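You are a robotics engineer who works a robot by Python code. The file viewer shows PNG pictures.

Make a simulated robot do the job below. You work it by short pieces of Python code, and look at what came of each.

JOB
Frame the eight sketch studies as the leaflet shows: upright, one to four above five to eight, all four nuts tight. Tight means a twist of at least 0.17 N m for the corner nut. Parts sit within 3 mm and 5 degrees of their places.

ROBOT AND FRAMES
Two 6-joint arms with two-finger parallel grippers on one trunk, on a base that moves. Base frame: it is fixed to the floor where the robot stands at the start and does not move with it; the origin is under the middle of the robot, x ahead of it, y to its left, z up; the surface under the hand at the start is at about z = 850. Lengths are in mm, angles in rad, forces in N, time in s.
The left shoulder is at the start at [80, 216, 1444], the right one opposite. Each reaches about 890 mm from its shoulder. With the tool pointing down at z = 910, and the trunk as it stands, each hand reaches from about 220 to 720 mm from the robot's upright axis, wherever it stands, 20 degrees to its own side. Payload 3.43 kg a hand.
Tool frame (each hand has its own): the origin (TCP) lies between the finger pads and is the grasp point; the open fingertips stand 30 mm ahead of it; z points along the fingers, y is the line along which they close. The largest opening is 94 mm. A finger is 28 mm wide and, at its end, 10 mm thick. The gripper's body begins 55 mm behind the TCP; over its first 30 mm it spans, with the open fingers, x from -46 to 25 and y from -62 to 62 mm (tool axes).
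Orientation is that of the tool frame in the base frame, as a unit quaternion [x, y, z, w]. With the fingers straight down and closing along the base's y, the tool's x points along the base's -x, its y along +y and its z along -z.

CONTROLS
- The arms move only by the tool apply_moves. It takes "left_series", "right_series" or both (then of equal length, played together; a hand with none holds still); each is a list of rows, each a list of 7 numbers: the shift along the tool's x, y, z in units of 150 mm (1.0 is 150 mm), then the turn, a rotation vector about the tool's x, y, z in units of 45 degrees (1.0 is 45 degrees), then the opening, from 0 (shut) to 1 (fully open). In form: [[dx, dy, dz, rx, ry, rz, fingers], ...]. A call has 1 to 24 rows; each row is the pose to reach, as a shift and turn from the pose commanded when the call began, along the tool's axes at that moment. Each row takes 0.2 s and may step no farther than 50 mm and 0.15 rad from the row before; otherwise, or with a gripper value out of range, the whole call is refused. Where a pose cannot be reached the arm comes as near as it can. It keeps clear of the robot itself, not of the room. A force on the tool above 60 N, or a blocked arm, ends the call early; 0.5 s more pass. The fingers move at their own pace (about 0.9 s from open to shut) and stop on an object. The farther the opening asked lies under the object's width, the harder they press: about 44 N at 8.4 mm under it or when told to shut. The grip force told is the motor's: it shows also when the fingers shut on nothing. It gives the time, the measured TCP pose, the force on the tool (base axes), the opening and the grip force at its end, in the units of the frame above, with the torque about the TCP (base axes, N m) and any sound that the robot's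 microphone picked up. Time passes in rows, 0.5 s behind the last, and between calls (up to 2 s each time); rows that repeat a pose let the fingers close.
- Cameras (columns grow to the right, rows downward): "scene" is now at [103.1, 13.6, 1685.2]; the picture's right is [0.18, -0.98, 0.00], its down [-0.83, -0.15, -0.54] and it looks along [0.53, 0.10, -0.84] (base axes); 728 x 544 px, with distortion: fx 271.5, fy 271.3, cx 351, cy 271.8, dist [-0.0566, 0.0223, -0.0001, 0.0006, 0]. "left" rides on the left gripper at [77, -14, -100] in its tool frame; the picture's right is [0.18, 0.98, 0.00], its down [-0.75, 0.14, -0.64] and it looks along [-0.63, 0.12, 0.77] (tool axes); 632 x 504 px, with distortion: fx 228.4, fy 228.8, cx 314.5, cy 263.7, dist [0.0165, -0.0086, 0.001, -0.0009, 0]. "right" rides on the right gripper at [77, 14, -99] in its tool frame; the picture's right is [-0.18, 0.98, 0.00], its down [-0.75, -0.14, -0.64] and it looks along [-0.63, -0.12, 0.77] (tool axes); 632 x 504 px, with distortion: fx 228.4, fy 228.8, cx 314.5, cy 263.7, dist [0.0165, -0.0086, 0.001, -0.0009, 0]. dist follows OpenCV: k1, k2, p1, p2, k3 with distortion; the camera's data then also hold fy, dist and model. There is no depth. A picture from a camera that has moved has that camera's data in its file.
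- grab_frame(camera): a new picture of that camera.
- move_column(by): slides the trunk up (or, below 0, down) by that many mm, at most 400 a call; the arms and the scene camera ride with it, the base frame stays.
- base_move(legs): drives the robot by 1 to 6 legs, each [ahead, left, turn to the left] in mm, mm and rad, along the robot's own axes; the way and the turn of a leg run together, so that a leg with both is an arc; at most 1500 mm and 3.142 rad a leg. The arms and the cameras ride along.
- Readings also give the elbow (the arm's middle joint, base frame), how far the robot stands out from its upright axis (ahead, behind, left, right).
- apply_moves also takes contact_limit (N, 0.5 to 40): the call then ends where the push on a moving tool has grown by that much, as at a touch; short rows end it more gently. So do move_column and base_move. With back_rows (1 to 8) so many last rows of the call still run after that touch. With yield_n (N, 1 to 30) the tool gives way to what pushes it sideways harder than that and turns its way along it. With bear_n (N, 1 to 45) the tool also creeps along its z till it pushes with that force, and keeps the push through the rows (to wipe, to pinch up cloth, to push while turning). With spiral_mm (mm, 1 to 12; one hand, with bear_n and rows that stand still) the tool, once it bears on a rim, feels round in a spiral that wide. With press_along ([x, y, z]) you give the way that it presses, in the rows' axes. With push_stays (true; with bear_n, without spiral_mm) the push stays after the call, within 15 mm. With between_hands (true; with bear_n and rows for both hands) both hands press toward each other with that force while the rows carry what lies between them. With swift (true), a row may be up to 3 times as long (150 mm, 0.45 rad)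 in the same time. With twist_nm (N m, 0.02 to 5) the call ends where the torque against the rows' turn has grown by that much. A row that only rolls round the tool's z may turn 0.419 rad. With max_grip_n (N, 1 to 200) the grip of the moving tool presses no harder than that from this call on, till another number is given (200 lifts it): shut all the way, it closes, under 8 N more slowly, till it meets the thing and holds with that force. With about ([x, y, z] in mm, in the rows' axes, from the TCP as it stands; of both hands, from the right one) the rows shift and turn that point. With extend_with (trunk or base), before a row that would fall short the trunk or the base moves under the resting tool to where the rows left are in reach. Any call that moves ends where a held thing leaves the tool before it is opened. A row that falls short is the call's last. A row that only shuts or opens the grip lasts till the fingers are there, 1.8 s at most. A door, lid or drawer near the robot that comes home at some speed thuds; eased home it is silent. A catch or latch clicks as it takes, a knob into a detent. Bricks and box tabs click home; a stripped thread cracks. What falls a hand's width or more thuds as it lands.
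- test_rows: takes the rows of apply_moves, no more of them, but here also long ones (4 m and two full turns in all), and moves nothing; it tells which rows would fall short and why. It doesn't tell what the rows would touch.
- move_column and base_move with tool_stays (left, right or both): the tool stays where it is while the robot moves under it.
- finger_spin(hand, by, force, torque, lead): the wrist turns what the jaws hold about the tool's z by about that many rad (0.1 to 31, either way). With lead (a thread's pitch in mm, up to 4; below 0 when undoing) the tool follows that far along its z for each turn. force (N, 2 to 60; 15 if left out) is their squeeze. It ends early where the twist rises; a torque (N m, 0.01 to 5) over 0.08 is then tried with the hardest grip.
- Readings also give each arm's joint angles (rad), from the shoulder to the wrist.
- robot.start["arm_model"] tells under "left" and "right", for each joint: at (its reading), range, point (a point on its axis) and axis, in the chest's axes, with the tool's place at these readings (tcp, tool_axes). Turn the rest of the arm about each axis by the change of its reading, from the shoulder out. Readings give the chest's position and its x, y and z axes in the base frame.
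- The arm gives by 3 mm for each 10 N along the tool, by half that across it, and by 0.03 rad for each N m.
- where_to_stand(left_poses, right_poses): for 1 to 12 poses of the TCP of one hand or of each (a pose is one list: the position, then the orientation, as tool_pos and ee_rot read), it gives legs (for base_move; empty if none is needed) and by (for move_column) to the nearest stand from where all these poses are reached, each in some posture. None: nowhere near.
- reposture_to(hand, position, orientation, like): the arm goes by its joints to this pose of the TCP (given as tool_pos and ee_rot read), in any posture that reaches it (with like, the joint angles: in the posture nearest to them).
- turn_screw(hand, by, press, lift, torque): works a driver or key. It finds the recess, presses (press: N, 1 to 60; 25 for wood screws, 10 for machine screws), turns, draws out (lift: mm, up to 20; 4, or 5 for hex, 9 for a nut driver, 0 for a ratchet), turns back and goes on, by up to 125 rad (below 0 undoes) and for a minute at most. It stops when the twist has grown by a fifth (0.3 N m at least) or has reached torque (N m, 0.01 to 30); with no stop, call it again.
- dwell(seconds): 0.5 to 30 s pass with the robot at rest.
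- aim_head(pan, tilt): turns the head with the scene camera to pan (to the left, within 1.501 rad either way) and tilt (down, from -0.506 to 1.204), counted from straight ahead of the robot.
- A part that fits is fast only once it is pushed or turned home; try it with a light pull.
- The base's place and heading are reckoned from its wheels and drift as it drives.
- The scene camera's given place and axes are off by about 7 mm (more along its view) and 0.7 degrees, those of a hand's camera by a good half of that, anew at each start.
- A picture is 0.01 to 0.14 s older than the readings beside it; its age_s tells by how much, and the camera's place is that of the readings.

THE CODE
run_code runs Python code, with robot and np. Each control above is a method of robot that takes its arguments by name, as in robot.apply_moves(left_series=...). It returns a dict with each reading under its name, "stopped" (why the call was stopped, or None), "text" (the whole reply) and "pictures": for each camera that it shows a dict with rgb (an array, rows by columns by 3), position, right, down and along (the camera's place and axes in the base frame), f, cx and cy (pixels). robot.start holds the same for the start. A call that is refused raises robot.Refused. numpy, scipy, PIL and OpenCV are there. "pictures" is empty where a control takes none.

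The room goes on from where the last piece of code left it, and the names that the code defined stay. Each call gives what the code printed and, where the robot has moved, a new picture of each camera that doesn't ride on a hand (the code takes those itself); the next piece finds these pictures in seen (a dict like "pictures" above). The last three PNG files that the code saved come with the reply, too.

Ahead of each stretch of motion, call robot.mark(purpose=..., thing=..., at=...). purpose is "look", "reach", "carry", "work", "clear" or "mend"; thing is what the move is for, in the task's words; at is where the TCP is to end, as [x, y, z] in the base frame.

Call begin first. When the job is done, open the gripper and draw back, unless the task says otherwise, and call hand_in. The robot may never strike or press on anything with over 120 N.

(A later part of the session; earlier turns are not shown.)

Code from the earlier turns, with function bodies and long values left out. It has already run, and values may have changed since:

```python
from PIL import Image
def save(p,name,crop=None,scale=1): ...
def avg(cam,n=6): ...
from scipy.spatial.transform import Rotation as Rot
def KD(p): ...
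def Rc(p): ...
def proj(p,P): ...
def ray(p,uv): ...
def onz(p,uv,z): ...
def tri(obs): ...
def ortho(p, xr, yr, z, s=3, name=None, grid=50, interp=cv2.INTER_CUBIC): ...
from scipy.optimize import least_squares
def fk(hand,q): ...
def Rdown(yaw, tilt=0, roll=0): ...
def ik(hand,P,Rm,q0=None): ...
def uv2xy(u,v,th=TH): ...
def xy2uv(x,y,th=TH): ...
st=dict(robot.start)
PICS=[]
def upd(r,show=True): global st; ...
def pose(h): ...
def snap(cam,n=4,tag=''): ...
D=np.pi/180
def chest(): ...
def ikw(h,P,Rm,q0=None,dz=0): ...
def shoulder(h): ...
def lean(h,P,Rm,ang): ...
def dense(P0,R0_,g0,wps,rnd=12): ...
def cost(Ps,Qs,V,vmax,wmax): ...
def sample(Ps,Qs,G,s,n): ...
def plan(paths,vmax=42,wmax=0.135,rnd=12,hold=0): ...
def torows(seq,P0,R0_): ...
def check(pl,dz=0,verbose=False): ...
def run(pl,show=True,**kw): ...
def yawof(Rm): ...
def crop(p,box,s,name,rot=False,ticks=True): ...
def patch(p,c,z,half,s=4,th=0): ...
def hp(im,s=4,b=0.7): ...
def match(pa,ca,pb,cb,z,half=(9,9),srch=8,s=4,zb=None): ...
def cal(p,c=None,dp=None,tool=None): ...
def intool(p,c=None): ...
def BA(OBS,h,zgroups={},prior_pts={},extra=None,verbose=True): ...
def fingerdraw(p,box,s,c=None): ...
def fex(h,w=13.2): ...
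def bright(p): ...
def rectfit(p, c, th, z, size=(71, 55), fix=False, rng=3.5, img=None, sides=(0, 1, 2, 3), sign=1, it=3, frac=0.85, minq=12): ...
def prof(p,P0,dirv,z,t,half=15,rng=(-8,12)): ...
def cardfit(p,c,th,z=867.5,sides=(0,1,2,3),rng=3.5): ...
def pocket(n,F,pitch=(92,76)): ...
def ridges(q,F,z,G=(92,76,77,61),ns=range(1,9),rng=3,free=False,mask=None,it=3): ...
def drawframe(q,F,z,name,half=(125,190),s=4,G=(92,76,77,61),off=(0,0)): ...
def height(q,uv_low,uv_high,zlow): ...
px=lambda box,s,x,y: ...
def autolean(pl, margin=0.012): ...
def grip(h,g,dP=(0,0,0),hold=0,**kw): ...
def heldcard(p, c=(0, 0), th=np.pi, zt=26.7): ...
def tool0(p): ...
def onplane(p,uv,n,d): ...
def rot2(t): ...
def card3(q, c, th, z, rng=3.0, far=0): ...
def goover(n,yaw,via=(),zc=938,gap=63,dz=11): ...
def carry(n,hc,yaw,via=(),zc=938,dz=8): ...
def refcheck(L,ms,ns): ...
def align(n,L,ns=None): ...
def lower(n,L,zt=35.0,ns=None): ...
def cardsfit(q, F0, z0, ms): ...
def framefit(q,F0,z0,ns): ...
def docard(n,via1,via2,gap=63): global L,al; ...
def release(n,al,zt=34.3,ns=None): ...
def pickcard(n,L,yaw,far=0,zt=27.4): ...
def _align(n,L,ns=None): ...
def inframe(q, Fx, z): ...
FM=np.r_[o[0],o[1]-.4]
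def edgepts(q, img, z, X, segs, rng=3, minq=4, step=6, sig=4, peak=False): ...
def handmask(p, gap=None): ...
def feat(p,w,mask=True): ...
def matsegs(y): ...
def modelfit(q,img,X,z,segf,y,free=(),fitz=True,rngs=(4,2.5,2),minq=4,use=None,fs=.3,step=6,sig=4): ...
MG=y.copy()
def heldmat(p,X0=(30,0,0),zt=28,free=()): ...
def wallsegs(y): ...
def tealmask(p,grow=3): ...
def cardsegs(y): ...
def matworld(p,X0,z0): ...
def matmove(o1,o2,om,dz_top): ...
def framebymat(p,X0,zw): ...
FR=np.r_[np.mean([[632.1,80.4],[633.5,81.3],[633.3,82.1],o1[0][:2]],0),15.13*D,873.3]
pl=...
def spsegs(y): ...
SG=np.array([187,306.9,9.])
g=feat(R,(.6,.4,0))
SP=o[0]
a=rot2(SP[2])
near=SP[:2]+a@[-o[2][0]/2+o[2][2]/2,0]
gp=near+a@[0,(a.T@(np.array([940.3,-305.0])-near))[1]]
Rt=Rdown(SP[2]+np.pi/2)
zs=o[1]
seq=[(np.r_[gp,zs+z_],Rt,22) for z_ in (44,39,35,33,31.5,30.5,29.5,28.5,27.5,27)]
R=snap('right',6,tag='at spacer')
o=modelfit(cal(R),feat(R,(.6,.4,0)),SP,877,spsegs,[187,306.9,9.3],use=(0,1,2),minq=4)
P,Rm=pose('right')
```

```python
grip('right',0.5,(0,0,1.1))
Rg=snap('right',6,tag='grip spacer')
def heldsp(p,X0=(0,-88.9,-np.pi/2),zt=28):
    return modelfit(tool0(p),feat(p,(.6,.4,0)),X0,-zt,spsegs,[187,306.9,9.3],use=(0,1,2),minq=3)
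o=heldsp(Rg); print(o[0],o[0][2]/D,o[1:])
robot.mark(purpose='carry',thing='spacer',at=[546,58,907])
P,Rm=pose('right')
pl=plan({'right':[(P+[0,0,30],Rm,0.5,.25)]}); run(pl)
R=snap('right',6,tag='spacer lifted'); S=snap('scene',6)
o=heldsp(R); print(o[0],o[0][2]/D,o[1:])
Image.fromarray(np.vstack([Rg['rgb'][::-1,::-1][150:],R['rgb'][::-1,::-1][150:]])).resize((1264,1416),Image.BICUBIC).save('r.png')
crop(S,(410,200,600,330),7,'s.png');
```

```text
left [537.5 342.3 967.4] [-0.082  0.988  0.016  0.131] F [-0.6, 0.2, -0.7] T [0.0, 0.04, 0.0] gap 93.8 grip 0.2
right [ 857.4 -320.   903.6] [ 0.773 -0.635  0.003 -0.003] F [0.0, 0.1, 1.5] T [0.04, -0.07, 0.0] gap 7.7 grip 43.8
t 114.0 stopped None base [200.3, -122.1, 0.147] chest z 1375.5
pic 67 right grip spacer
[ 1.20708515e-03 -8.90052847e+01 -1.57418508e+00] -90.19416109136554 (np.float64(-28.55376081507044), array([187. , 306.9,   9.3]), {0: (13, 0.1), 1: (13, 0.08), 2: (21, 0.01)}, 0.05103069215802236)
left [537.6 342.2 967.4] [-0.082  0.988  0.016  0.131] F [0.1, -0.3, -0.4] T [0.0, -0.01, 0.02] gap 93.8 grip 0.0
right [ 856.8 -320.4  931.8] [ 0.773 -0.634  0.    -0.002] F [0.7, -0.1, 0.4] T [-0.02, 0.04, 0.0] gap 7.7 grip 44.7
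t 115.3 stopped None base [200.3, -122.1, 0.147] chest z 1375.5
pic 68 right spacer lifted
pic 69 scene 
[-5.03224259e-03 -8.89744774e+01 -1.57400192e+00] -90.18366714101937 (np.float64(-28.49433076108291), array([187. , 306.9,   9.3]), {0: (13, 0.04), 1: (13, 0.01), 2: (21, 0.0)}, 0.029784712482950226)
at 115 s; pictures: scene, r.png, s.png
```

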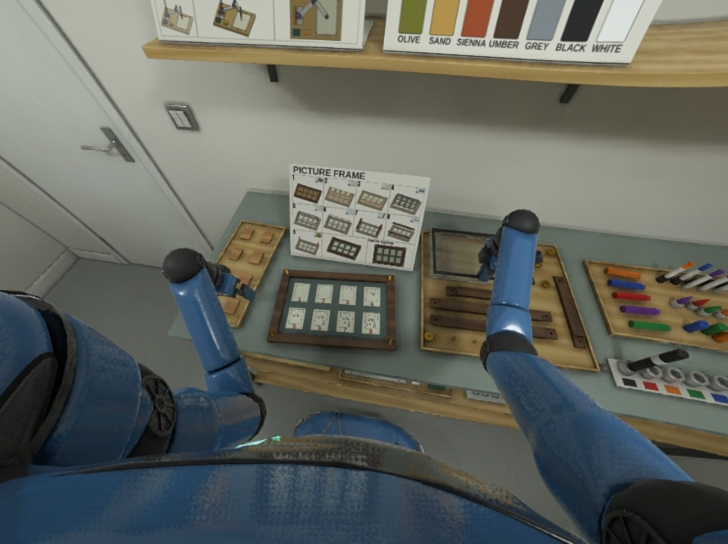

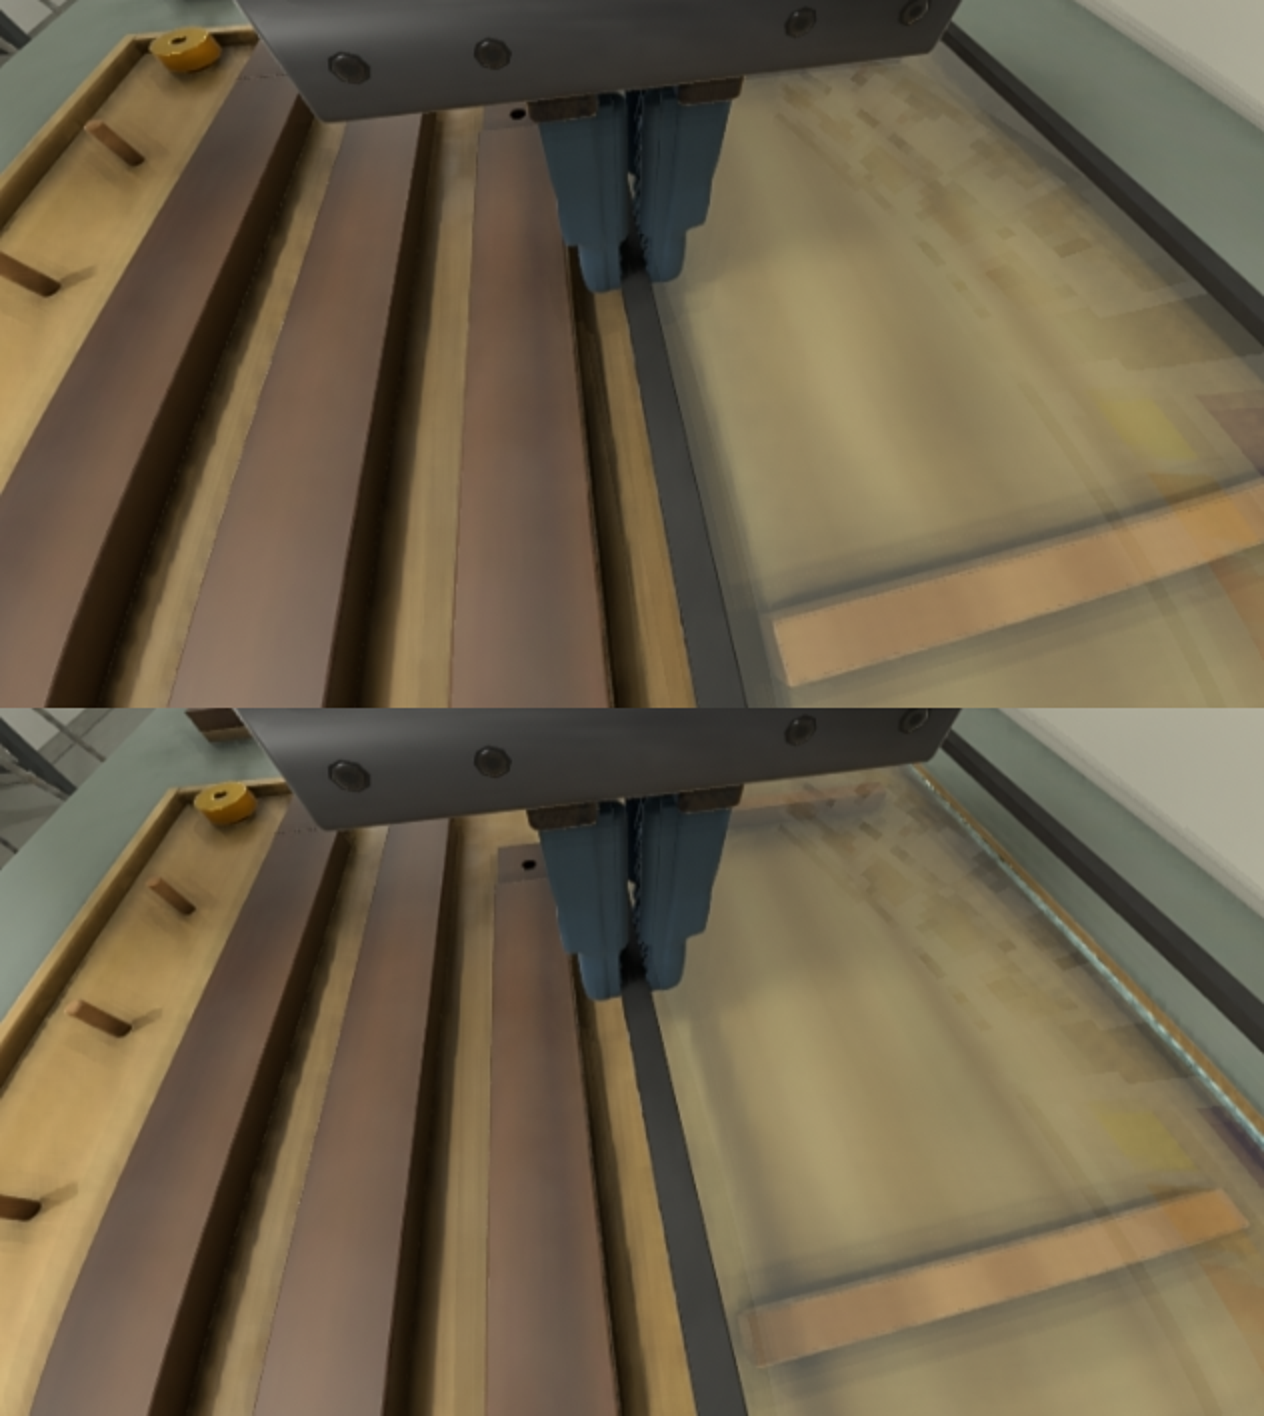

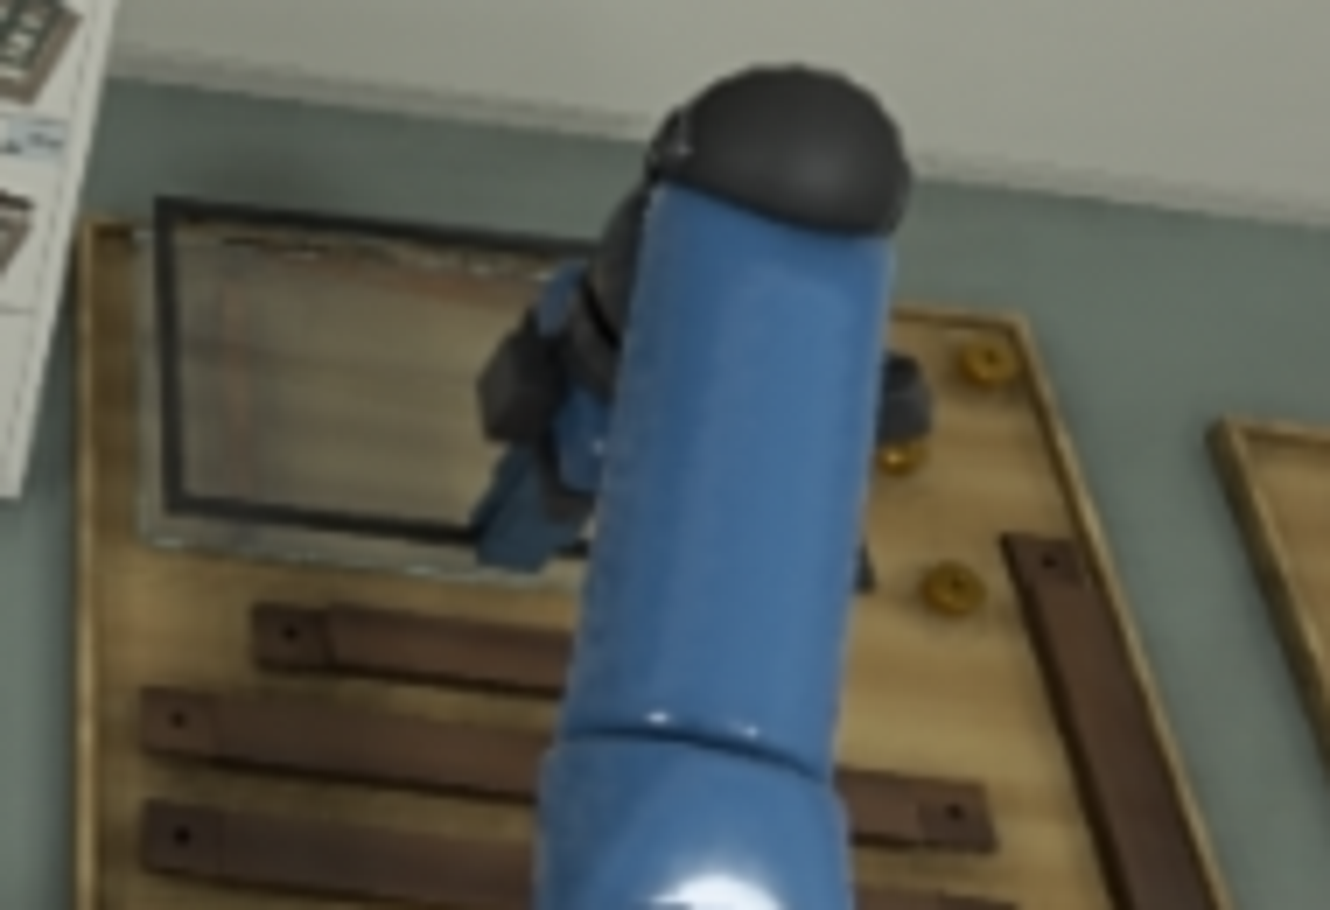

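```python
HS=o[0].copy(); yaw=FR[2]-HS[2]; tp=FR[:2]-rot2(yaw)@HS[:2]; print(tp,yaw/D)
P,Rm=pose('right')
pl=autolean(plan({'right':[(np.r_[uv2xy(720,-456),945],Rm,0.5,.8),(np.r_[uv2xy(575,-440),950],Rdown(102*D),None,.8),(np.r_[uv2xy(550,-300),950],Rdown(103*D),None,.8),(np.r_[tp,948],Rdown(yaw),None,.8),(np.r_[tp,933],Rdown(yaw),None,.4)]},rnd=14))
if check(pl):
    run(pl)
    R=snap('right',6,tag='spacer over frame'); L=snap('left',6,tag='spacer over frame')
    o=heldsp(R); print(o[0],o[0][2]/D,o[1:])
    Image.fromarray(R['rgb']).rotate(180).resize((632*2,504*2),Image.BICUBIC).save('r.png')
    Image.fromarray(L['rgb']).rotate(180).resize((632*2,504*2),Image.BICUBIC).save('l.png')
```

```text
[547.24204843  57.97747082] 105.31366714101937
right lean deg [0.  1.4 2.9 4.3 5.7 7.2 8.6 9.2 9.3 9.4 9.4 9.3 9.1 8.8 8.3 7.7 6.8 5.6
 4.2 2.7 0. ]
right 21 rows; max ik err 0.0 at 5 qmin [-0.86 -0.15  0.    1.34 -0.   -2.   -1.82] qmax [ 0.19  0.53  0.    2.29  0.   -1.87 -0.82] maxstep 0.17
left [537.6 342.2 967.4] [-0.082  0.988  0.016  0.131] F [0.5, -0.4, -0.3] T [-0.02, -0.01, -0.01] gap 93.8 grip 0.0
right [548.6  60.5 935.2] [ 0.795 -0.607  0.001 -0.001] F [0.2, 0.8, -0.3] T [0.03, 0.0, -0.02] gap 7.7 grip 43.7
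t 119.9 stopped None base [200.3, -122.1, 0.147] chest z 1375.5
pic 70 right spacer over frame
pic 71 left spacer over frame
[-1.61368868e-02 -8.92761577e+01 -1.57574408e+00] -90.28348564403994 (np.float64(-28.689158025463662), array([187. , 306.9,   9.3]), {0: (8, -0.28), 1: (13, -0.13), 2: (21, 0.02)}, 0.14300785116213888)
at 120 s; pictures: scene, r.png, l.png
```

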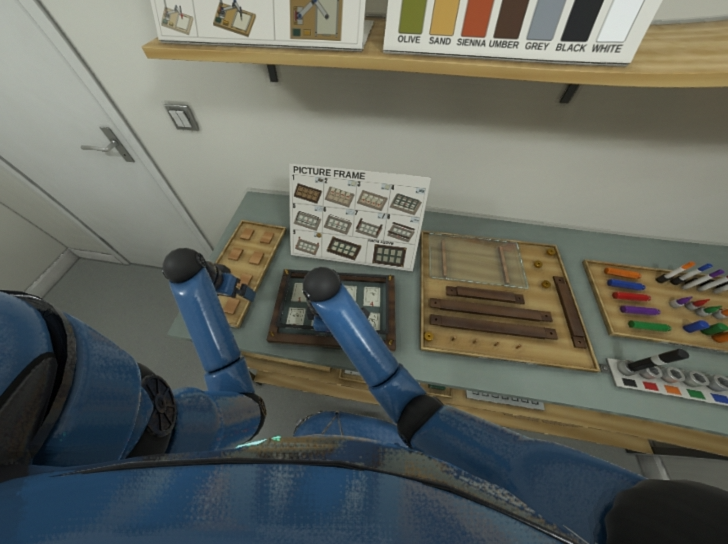

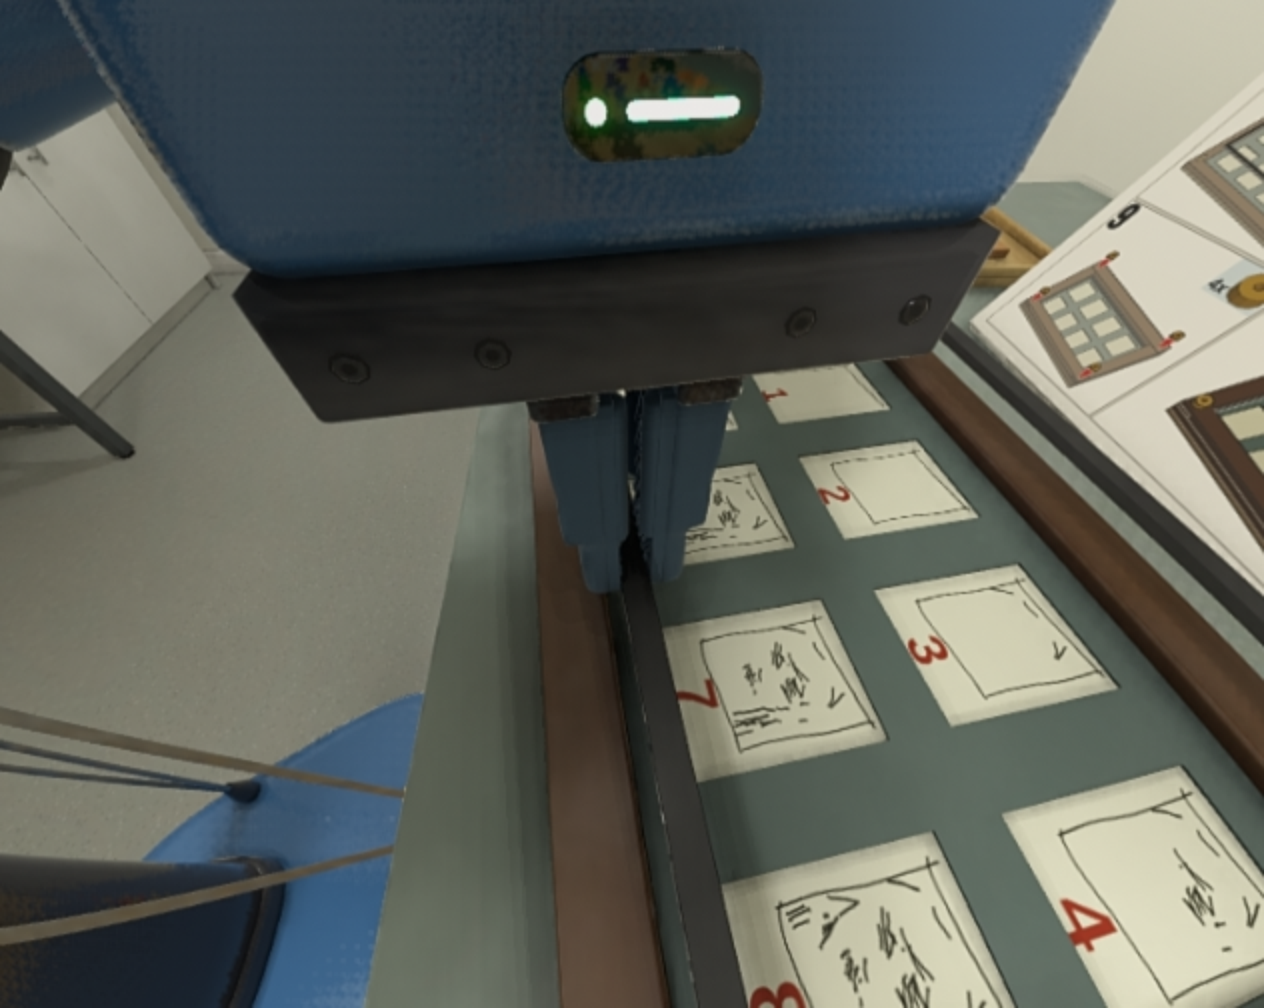

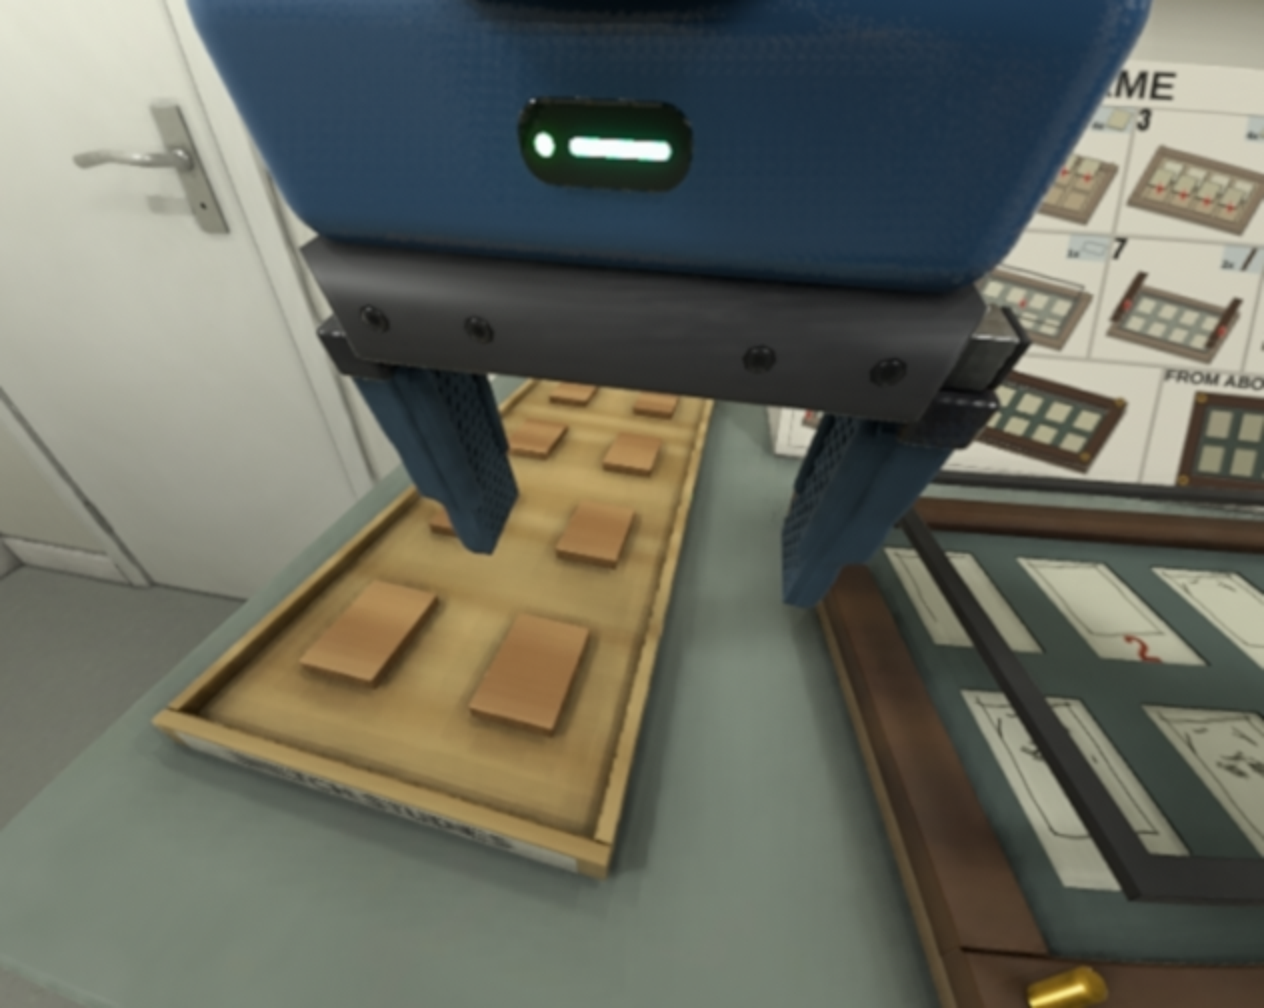

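```python
def modelfit2(q,img,X,z,segs,fitz=True,rngs=(4,2.5,2),minq=4,fs=.3,step=6,sig=4,wz=.05,wth=.01):
    # segs: (p0,p1,normal,dz); each edge lies dz above the part's reference height
    X=np.array(X,float);cp=q['position'];z0=z;th0=X[2]
    for rng in rngs:
        ks=[];Q=[];Z=[]
        for k,s_ in enumerate(segs):
            im=s_[4] if len(s_)>4 else img
            for e in edgepts(q,im,z+s_[3],X,[s_[:3]],rng,minq,step,sig): ks.append(k);Q.append(e[1]);Z.append(s_[3])
        ks=np.array(ks,int);Q=np.array(Q);Z=np.array(Z)
        P0=np.array([s[0] for s in segs],float)[ks];N=np.array([s[2] for s in segs],float)[ks]
        def f(v):
            W=cp[:2]+(Q-cp[:2])*((cp[2]-v[3]-Z)/(cp[2]-z-Z))[:,None]
            return np.r_[(((W-v[:2])@rot2(v[2])-P0)*N).sum(1),(v[3]-z0)*(wz if fitz else 100),(v[:2]-X[:2])*.005,(v[2]-th0)*wth]
        s=least_squares(f,np.r_[X,z],loss=lambda zz:rob(zz,len(ks),fs)); X=s.x[:3];z=s.x[3]
    r=s.fun[:len(ks)]
    return X,z,{int(k):(int((ks==k).sum()),round(float(np.median(r[ks==k])),2)) for k in np.unique(ks)},float(np.median(abs(r)))
def rob(zz,n,fs):
    c=fs*fs; o=np.array([c*np.log1p(zz/c),1/(1+zz/c),-1/c/(1+zz/c)**2]); o[0,n:]=zz[n:];o[1,n:]=1;o[2,n:]=0; return o
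def winsegs(q,X,t=1.7,off=(-.31,.25)):
    c=rot2(-X[2])@(q['position'][:2]-X[:2]); out=[]
    for p0,p1,n in matsegs(MG)[:32]:
        p0=np.array(p0)+off;p1=np.array(p1)+off
        out.append((p0,p1,n,-7.8-(t if (c-p0)@np.array(n)>0 else 0)))
    return out
def framewin(p,X0,zw):
    q=cal(p); X,z,info,e=modelfit2(q,feat(p,(.5,.3,.2)),X0,zw,winsegs(q,np.array(X0)),minq=12,rngs=(5,2.5,2))
    print('frame by windows',X[:2].round(2),round(X[2]/D,2),round(z,2),len(info),round(e,2)); return X,z
def spacerstate(R,L):
    XR,zR=framewin(R,FR[:3],FR[3]); XL,zL=framewin(L,FM[:3],FM[3]+10.8)
    P,Rm=R['tool']; M=Rm@Rdown(0).T; c=P+M@[HS[0],HS[1],-28.5]; th=yawof(Rm)+HS[2]
    off=rot2(-XR[2])@(c[:2]-XR[:2]); h=c[2]-zR
    print('right cam: spacer (a,b)',off.round(2),'dth',round((th-XR[2])/D,2),'top over wall',round(h,2),'tilt',M[2,:2].round(4))
    q=inframe(cal(L),XL,zL-10.8); g=feat(L,(.3,.45,.25)); out={}
    hl=h+M[2,0]*153
    for nm,seg,dz in (('left inner top',((-80,144.4),(60,144.4),(0,-1)),0),('left outer bottom',((-85,153.45),(60,153.45),(0,1)),-5),('near inner top',((-84.5,110),(-84.5,140),(1,0)),0),('near outer bottom',((-93.5,110),(-93.5,150),(-1,0)),-5)):
        E=edgepts(q,g,871.8+hl+dz,np.r_[off,0],[seg],5,3,4,4); ax=1 if nm[0]=='l' else 0
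        v=np.array([e[1][ax]-seg[0][ax] for e in E])
        if len(v): out[nm]=(round(float(np.median(v)),2),len(v),round(float(v.std()),2))
    print('left cam',q['position'].round(0),out)
    return XR,zR,off,th,h,out
ss=spacerstate(R,L)
```

```text
frame by windows [632.32  82.75] 15.16 873.17 24 0.17
frame by windows [633.92  84.53] 15.08 870.72 17 0.33
right cam: spacer (a,b) [2.43 0.58] dth -0.07 top over wall 33.77 tilt [-0.0004 -0.0028]
left cam [-131.  270. 1044.] {'left inner top': (-4.15, 21, 2.78), 'left outer bottom': (0.01, 12, 4.59), 'near inner top': (3.54, 5, 0.13), 'near outer bottom': (3.46, 7, 0.06)}
at 120 s; pictures: none, as the robot has not moved
```

```python
XL,zL=framewin(L,FM[:3],FM[3]+10.8); q=inframe(cal(L),XL,zL-10.8)
Image.fromarray(np.hstack([ortho(q,(-110,60),(120,190),871.8+33.7+dz,7,grid=10) for dz in (0,-5)])).point(lambda v:min(255,v*1.8)).save('l.png')
```

```text
frame by windows [633.92  84.53] 15.08 870.72 17 0.33
at 120 s; pictures: l.png
```

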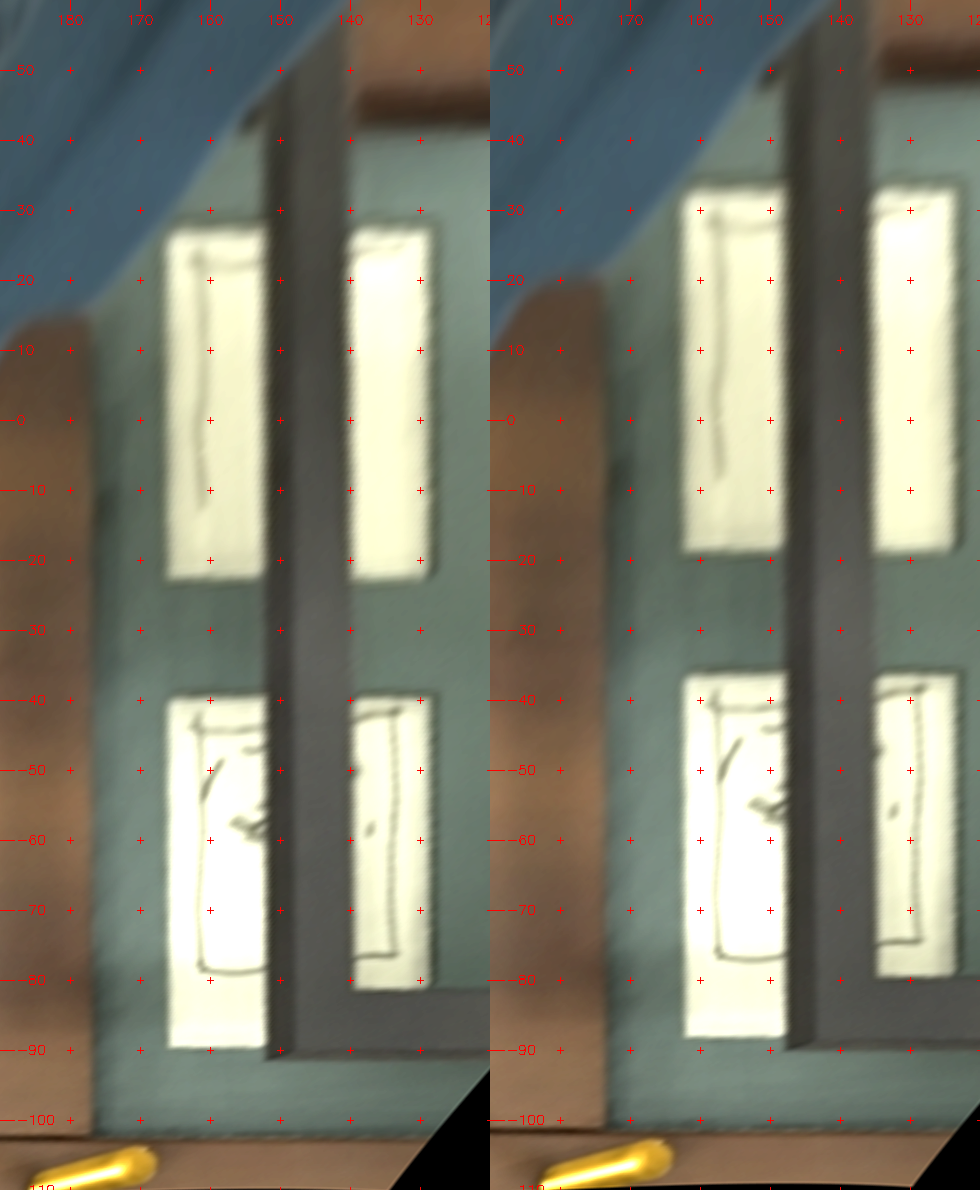

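```python
def spleft(L,X0,h0):
    XL,zL=framewin(L,FM[:3],FM[3]+10.8); q=inframe(cal(L),XL,zL-10.8); g=feat(L,(.3,.45,.25)); w=8.7;t=-4.4
    segs=[((-80,153.45-w),(50,153.45-w),(0,-1),0),((-88,153.45),(50,153.45),(0,1),t),((-93.5+w,60),(-93.5+w,140),(1,0),0),((-93.5,60),(-93.5,150),(-1,0),t),
          ((93.5,-140),(93.5,140),(1,0),0),((93.5-w,-140),(93.5-w,140),(-1,0),t)]
    X,z,info,e=modelfit2(q,g,X0,871.8+h0,segs,rngs=(3,2.5,2),minq=2.5,step=4,sig=5)
    print('left cam: spacer (a,b)',X[:2].round(2),'dth',round(X[2]/D,2),'top over wall',round(z-871.8,2),info); return X,z-871.8,q
X,h,q=spleft(L,(3,-5,0),33.7)
Image.fromarray(ortho(q,(-110,130),(-60,190),871.8+33.7,5,grid=10)).point(lambda v:min(255,v*1.6)).save('l.png')
```

```text
frame by windows [633.92  84.53] 15.08 870.72 17 0.33
left cam: spacer (a,b) [ 3.77 -5.68] dth 0.05 top over wall 32.82 {0: (30, 0.1), 1: (30, 0.05), 2: (5, 0.57), 3: (6, 0.1), 4: (30, 0.05), 5: (39, 0.06)}
at 120 s; pictures: l.png
```

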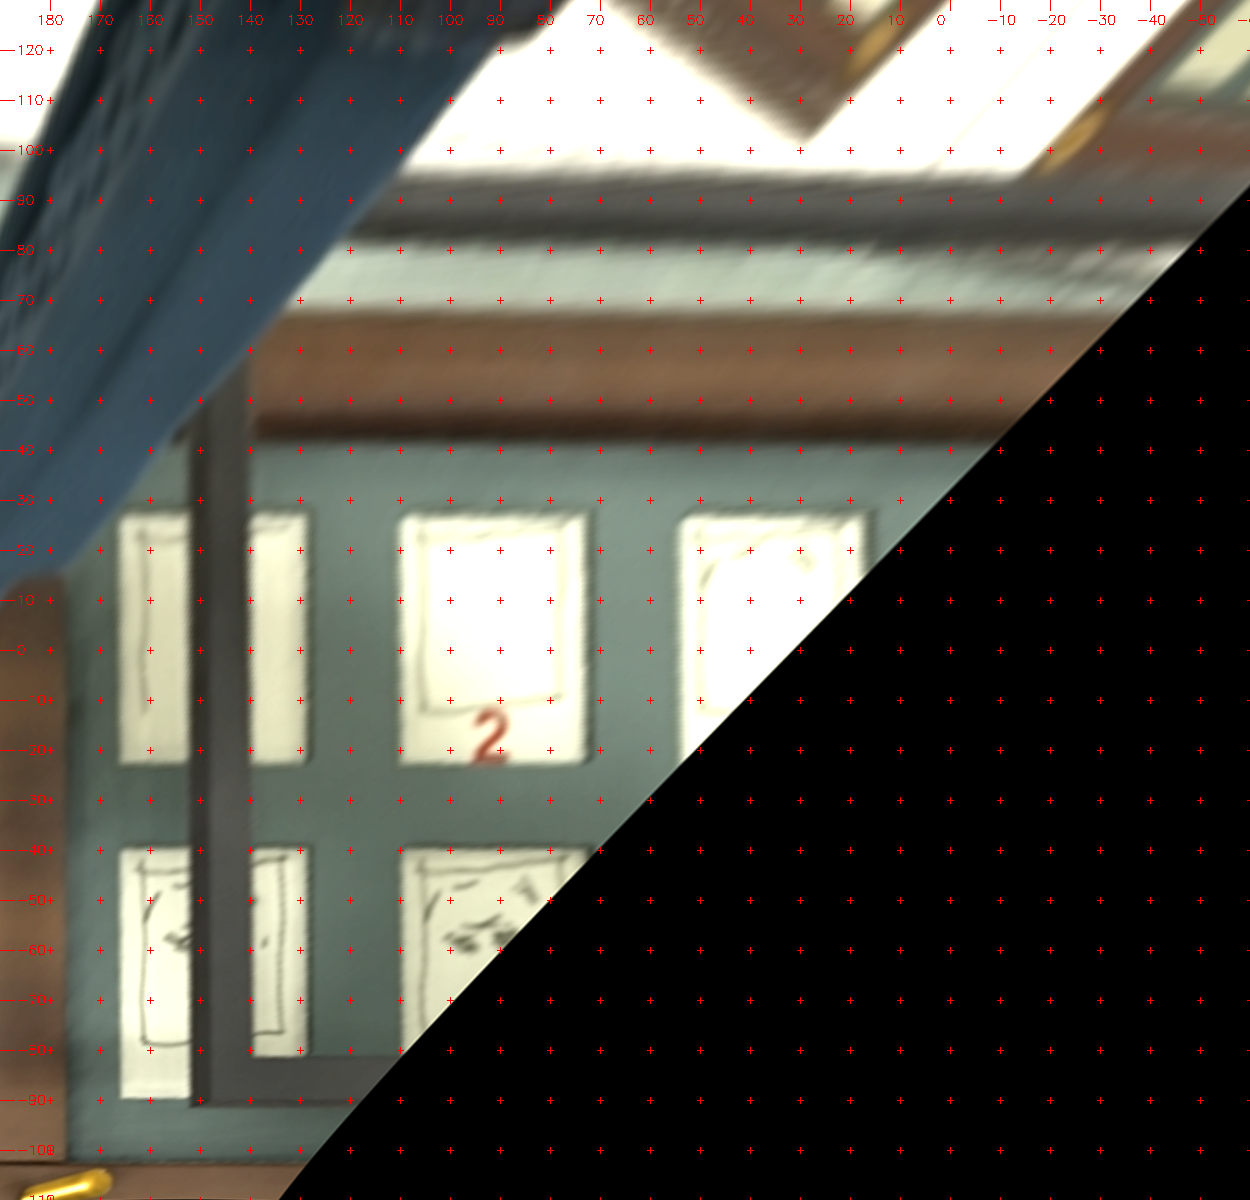

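```python
XR,zR,off,th,h,_=ss; P,Rm=pose('right')
tp=np.r_[P[:2]+rot2(XR[2])@[-2.7,5.3],P[2]-h+7.0]; Rt=Rdown(yawof(Rm)+.02*D)
pl=plan({'right':[(np.r_[tp[:2],tp[2]+19],Rt,.5,.3),(tp,Rt,.5,.25)]},rnd=2,hold=1); check(pl); run(pl)
R=snap('right',6,tag='spacer low'); L=snap('left',6,tag='spacer low')
ss=spacerstate(R,L); X,h,q=spleft(L,(0,0,0),7)
XR,zR=ss[:2]
Image.fromarray(np.hstack([ortho(q,(-125,75),(110,190),871.8,6,grid=0),ortho(inframe(cal(R),XR,zR-10.8),(-125,75),(-110,40),871.8,6,grid=0)])).point(lambda v:min(255,v*1.6)).save('l.png')
```

```text
right 5 rows; max ik err 0.0 at 0 qmin [-0.88  0.3   0.    1.62 -0.   -1.98 -0.81] qmax [-0.87  0.31  0.    1.67 -0.   -1.92 -0.81] maxstep 0.03
left [537.5 342.4 967.3] [-0.082  0.988  0.016  0.131] F [-0.2, -0.1, -0.1] T [-0.02, 0.04, 0.0] gap 93.8 grip 0.0
right [543.9  64.5 906.6] [ 0.795 -0.607 -0.002  0.003] F [-0.4, 0.1, -0.1] T [0.02, 0.01, -0.01] gap 7.7 grip 44.1
t 121.1 stopped None base [200.3, -122.1, 0.147] chest z 1375.5
pic 72 right spacer low
pic 73 left spacer low
frame by windows [630.9   82.35] 15.09 872.17 23 0.2
frame by windows [633.85  84.73] 15.39 870.75 17 0.39
right cam: spacer (a,b) [0.12 5.68] dth 0.0 top over wall 5.29 tilt [-0.0005  0.0072]
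left cam [-130.  271. 1044.] {'left inner top': (0.84, 22, 3.53), 'left outer bottom': (4.21, 31, 0.68), 'near inner top': (4.11, 7, 0.09), 'near outer bottom': (-2.8, 10, 0.62)}
frame by windows [633.85  84.73] 15.39 870.75 17 0.39
left cam: spacer (a,b) [-3.16  0.66] dth 0.05 top over wall 6.2 {0: (28, -0.0), 1: (21, 0.05), 3: (12, -0.06), 4: (43, 0.39), 5: (27, 1.44)}
at 121 s; pictures: scene, l.png
```

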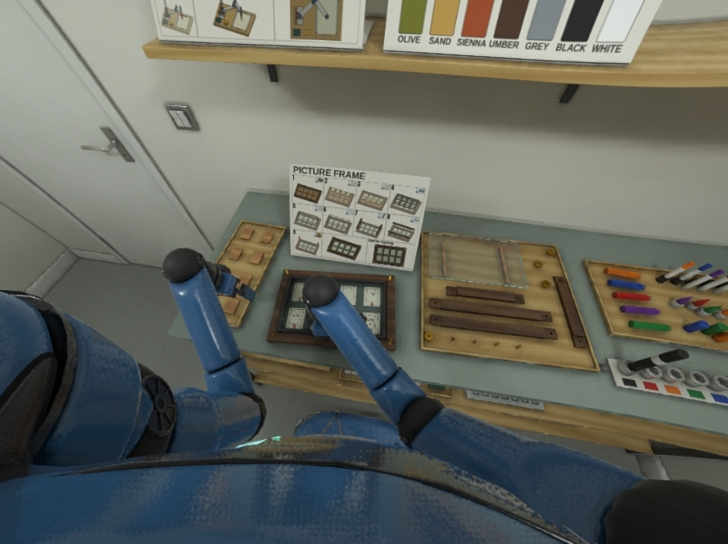

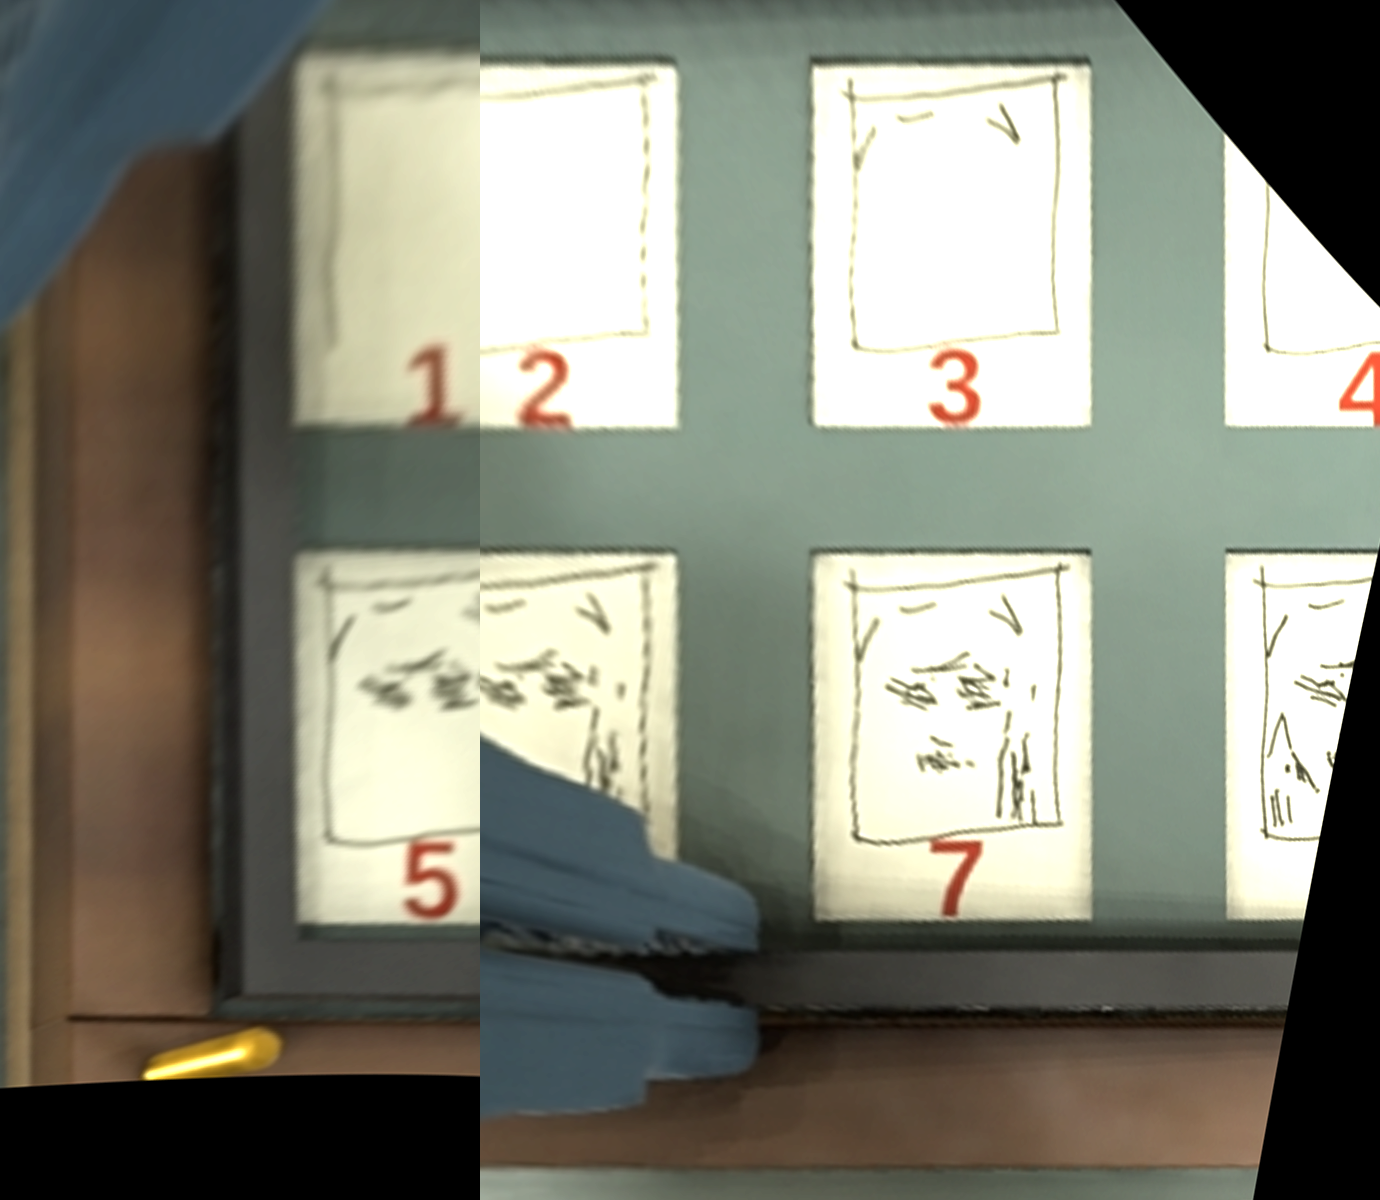

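```python
P,Rm=pose('right'); piv=P+Rm@[0,0,30.5]; bax=np.r_[rot2(XR[2])@[0,1],0]
seq=[]
for ang in (.6,1.2,1.7,1.7):
    M=Rot.from_rotvec(bax*ang*D).as_matrix(); seq.append((piv+M@(P-piv)+np.r_[rot2(XR[2])@[-.2,-.15],0],M@Rm,.5))
print('far bar drop',(M@(np.r_[rot2(XR[2])@[182,0],0]))[2].round(1))
run({'right':seq},contact_limit=3)
R=snap('right',6,tag='spacer dipped'); o=heldsp(R); print(o[0],o[0][2]/D,o[1:])
if abs(o[1]+28.6)<.6 and not st['stopped']:
    grip('right',17)
    R=snap('right',6,tag='spacer released'); L=snap('left',6,tag='spacer released')
XR,zR=framewin(R,FR[:3],FR[3]); XL,zL=framewin(L,FM[:3],FM[3]+10.8)
Image.fromarray(np.hstack([ortho(inframe(cal(L),XL,zL-10.8),(-125,125),(60,190),869,5,grid=0),ortho(inframe(cal(R),XR,zR-10.8),(-125,125),(-110,100),869,5,grid=0)])).point(lambda v:min(255,v*1.6)).save('l.png')
```

```text
far bar drop -5.4
left [537.4 342.2 967.4] [-0.082  0.988  0.016  0.131] F [0.2, 0.3, 0.2] T [0.0, 0.01, 0.04] gap 93.8 grip 0.0
right [543.7  64.7 907.1] [ 0.793 -0.609 -0.01   0.011] F [0.0, -1.2, 0.7] T [0.09, -0.05, -0.11] gap 7.7 grip 44.3
t 122.2 stopped None base [200.3, -122.1, 0.147] chest z 1375.5
pic 74 right spacer dipped
[ 1.33039509e-02 -8.67977847e+01 -1.57520370e+00] -90.25252362160316 (np.float64(-26.0227606744051), array([187. , 306.9,   9.3]), {0: (12, -0.02), 2: (21, -0.02)}, 0.09501095519109981)
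frame by windows [630.65  82.19] 15.07 872.41 22 0.19
frame by windows [633.85  84.73] 15.39 870.75 17 0.39
at 122 s; pictures: scene, l.png
```

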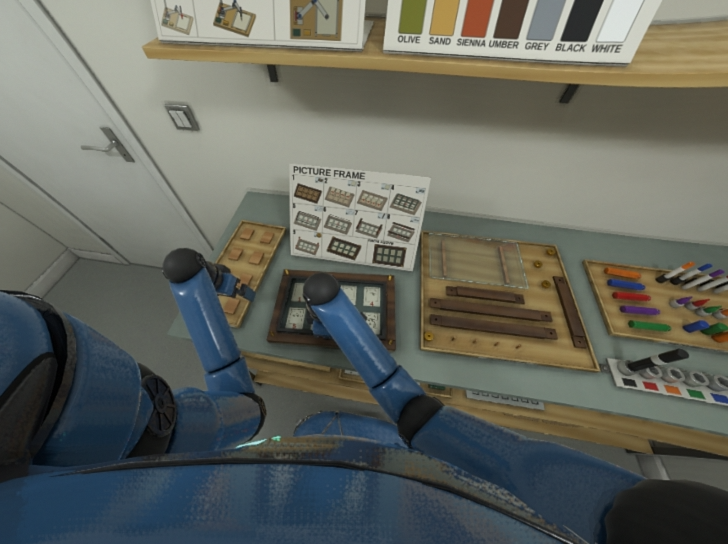

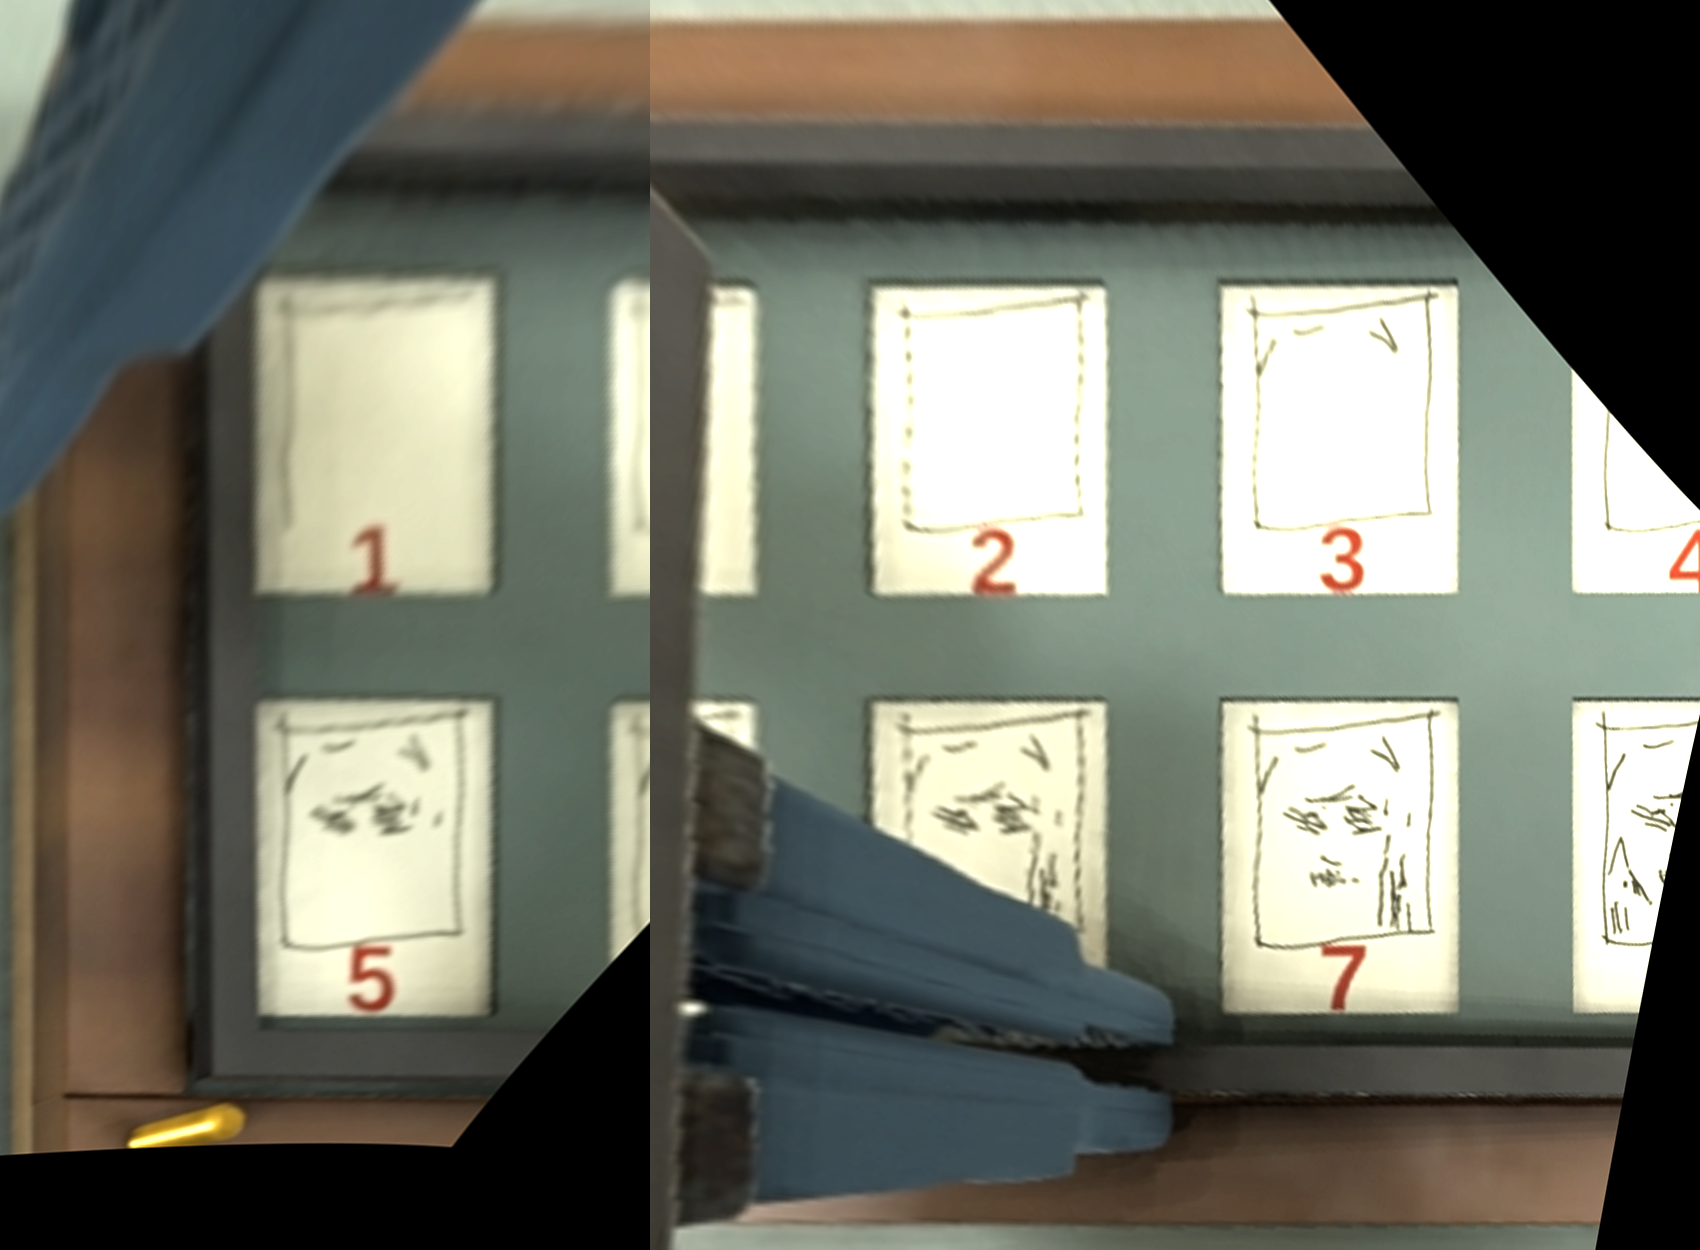

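```python
L=snap('left',8,tag='spacer dipped'); XL,zL=framewin(L,FM[:3],FM[3]+10.8)
a_=ortho(inframe(cal(PICS[73]),XL,zL-10.8),(-125,125),(90,190),871.8,6,grid=0);b_=ortho(inframe(cal(L),XL,zL-10.8),(-125,125),(90,190),871.8,6,grid=0)
Image.fromarray(np.hstack([a_,b_])).point(lambda v:min(255,v*1.8)).save('l.png')
Image.fromarray(np.vstack([crop(PICS[73],(0,225,230,290),6,None,True),crop(L,(0,225,230,290),6,None,True)])).point(lambda v:min(255,v*1.5)).save('r.png')
```

```text
pic 75 left spacer dipped
frame by windows [634.19  84.27] 15.45 870.54 17 0.43
at 122 s; pictures: l.png, r.png
```

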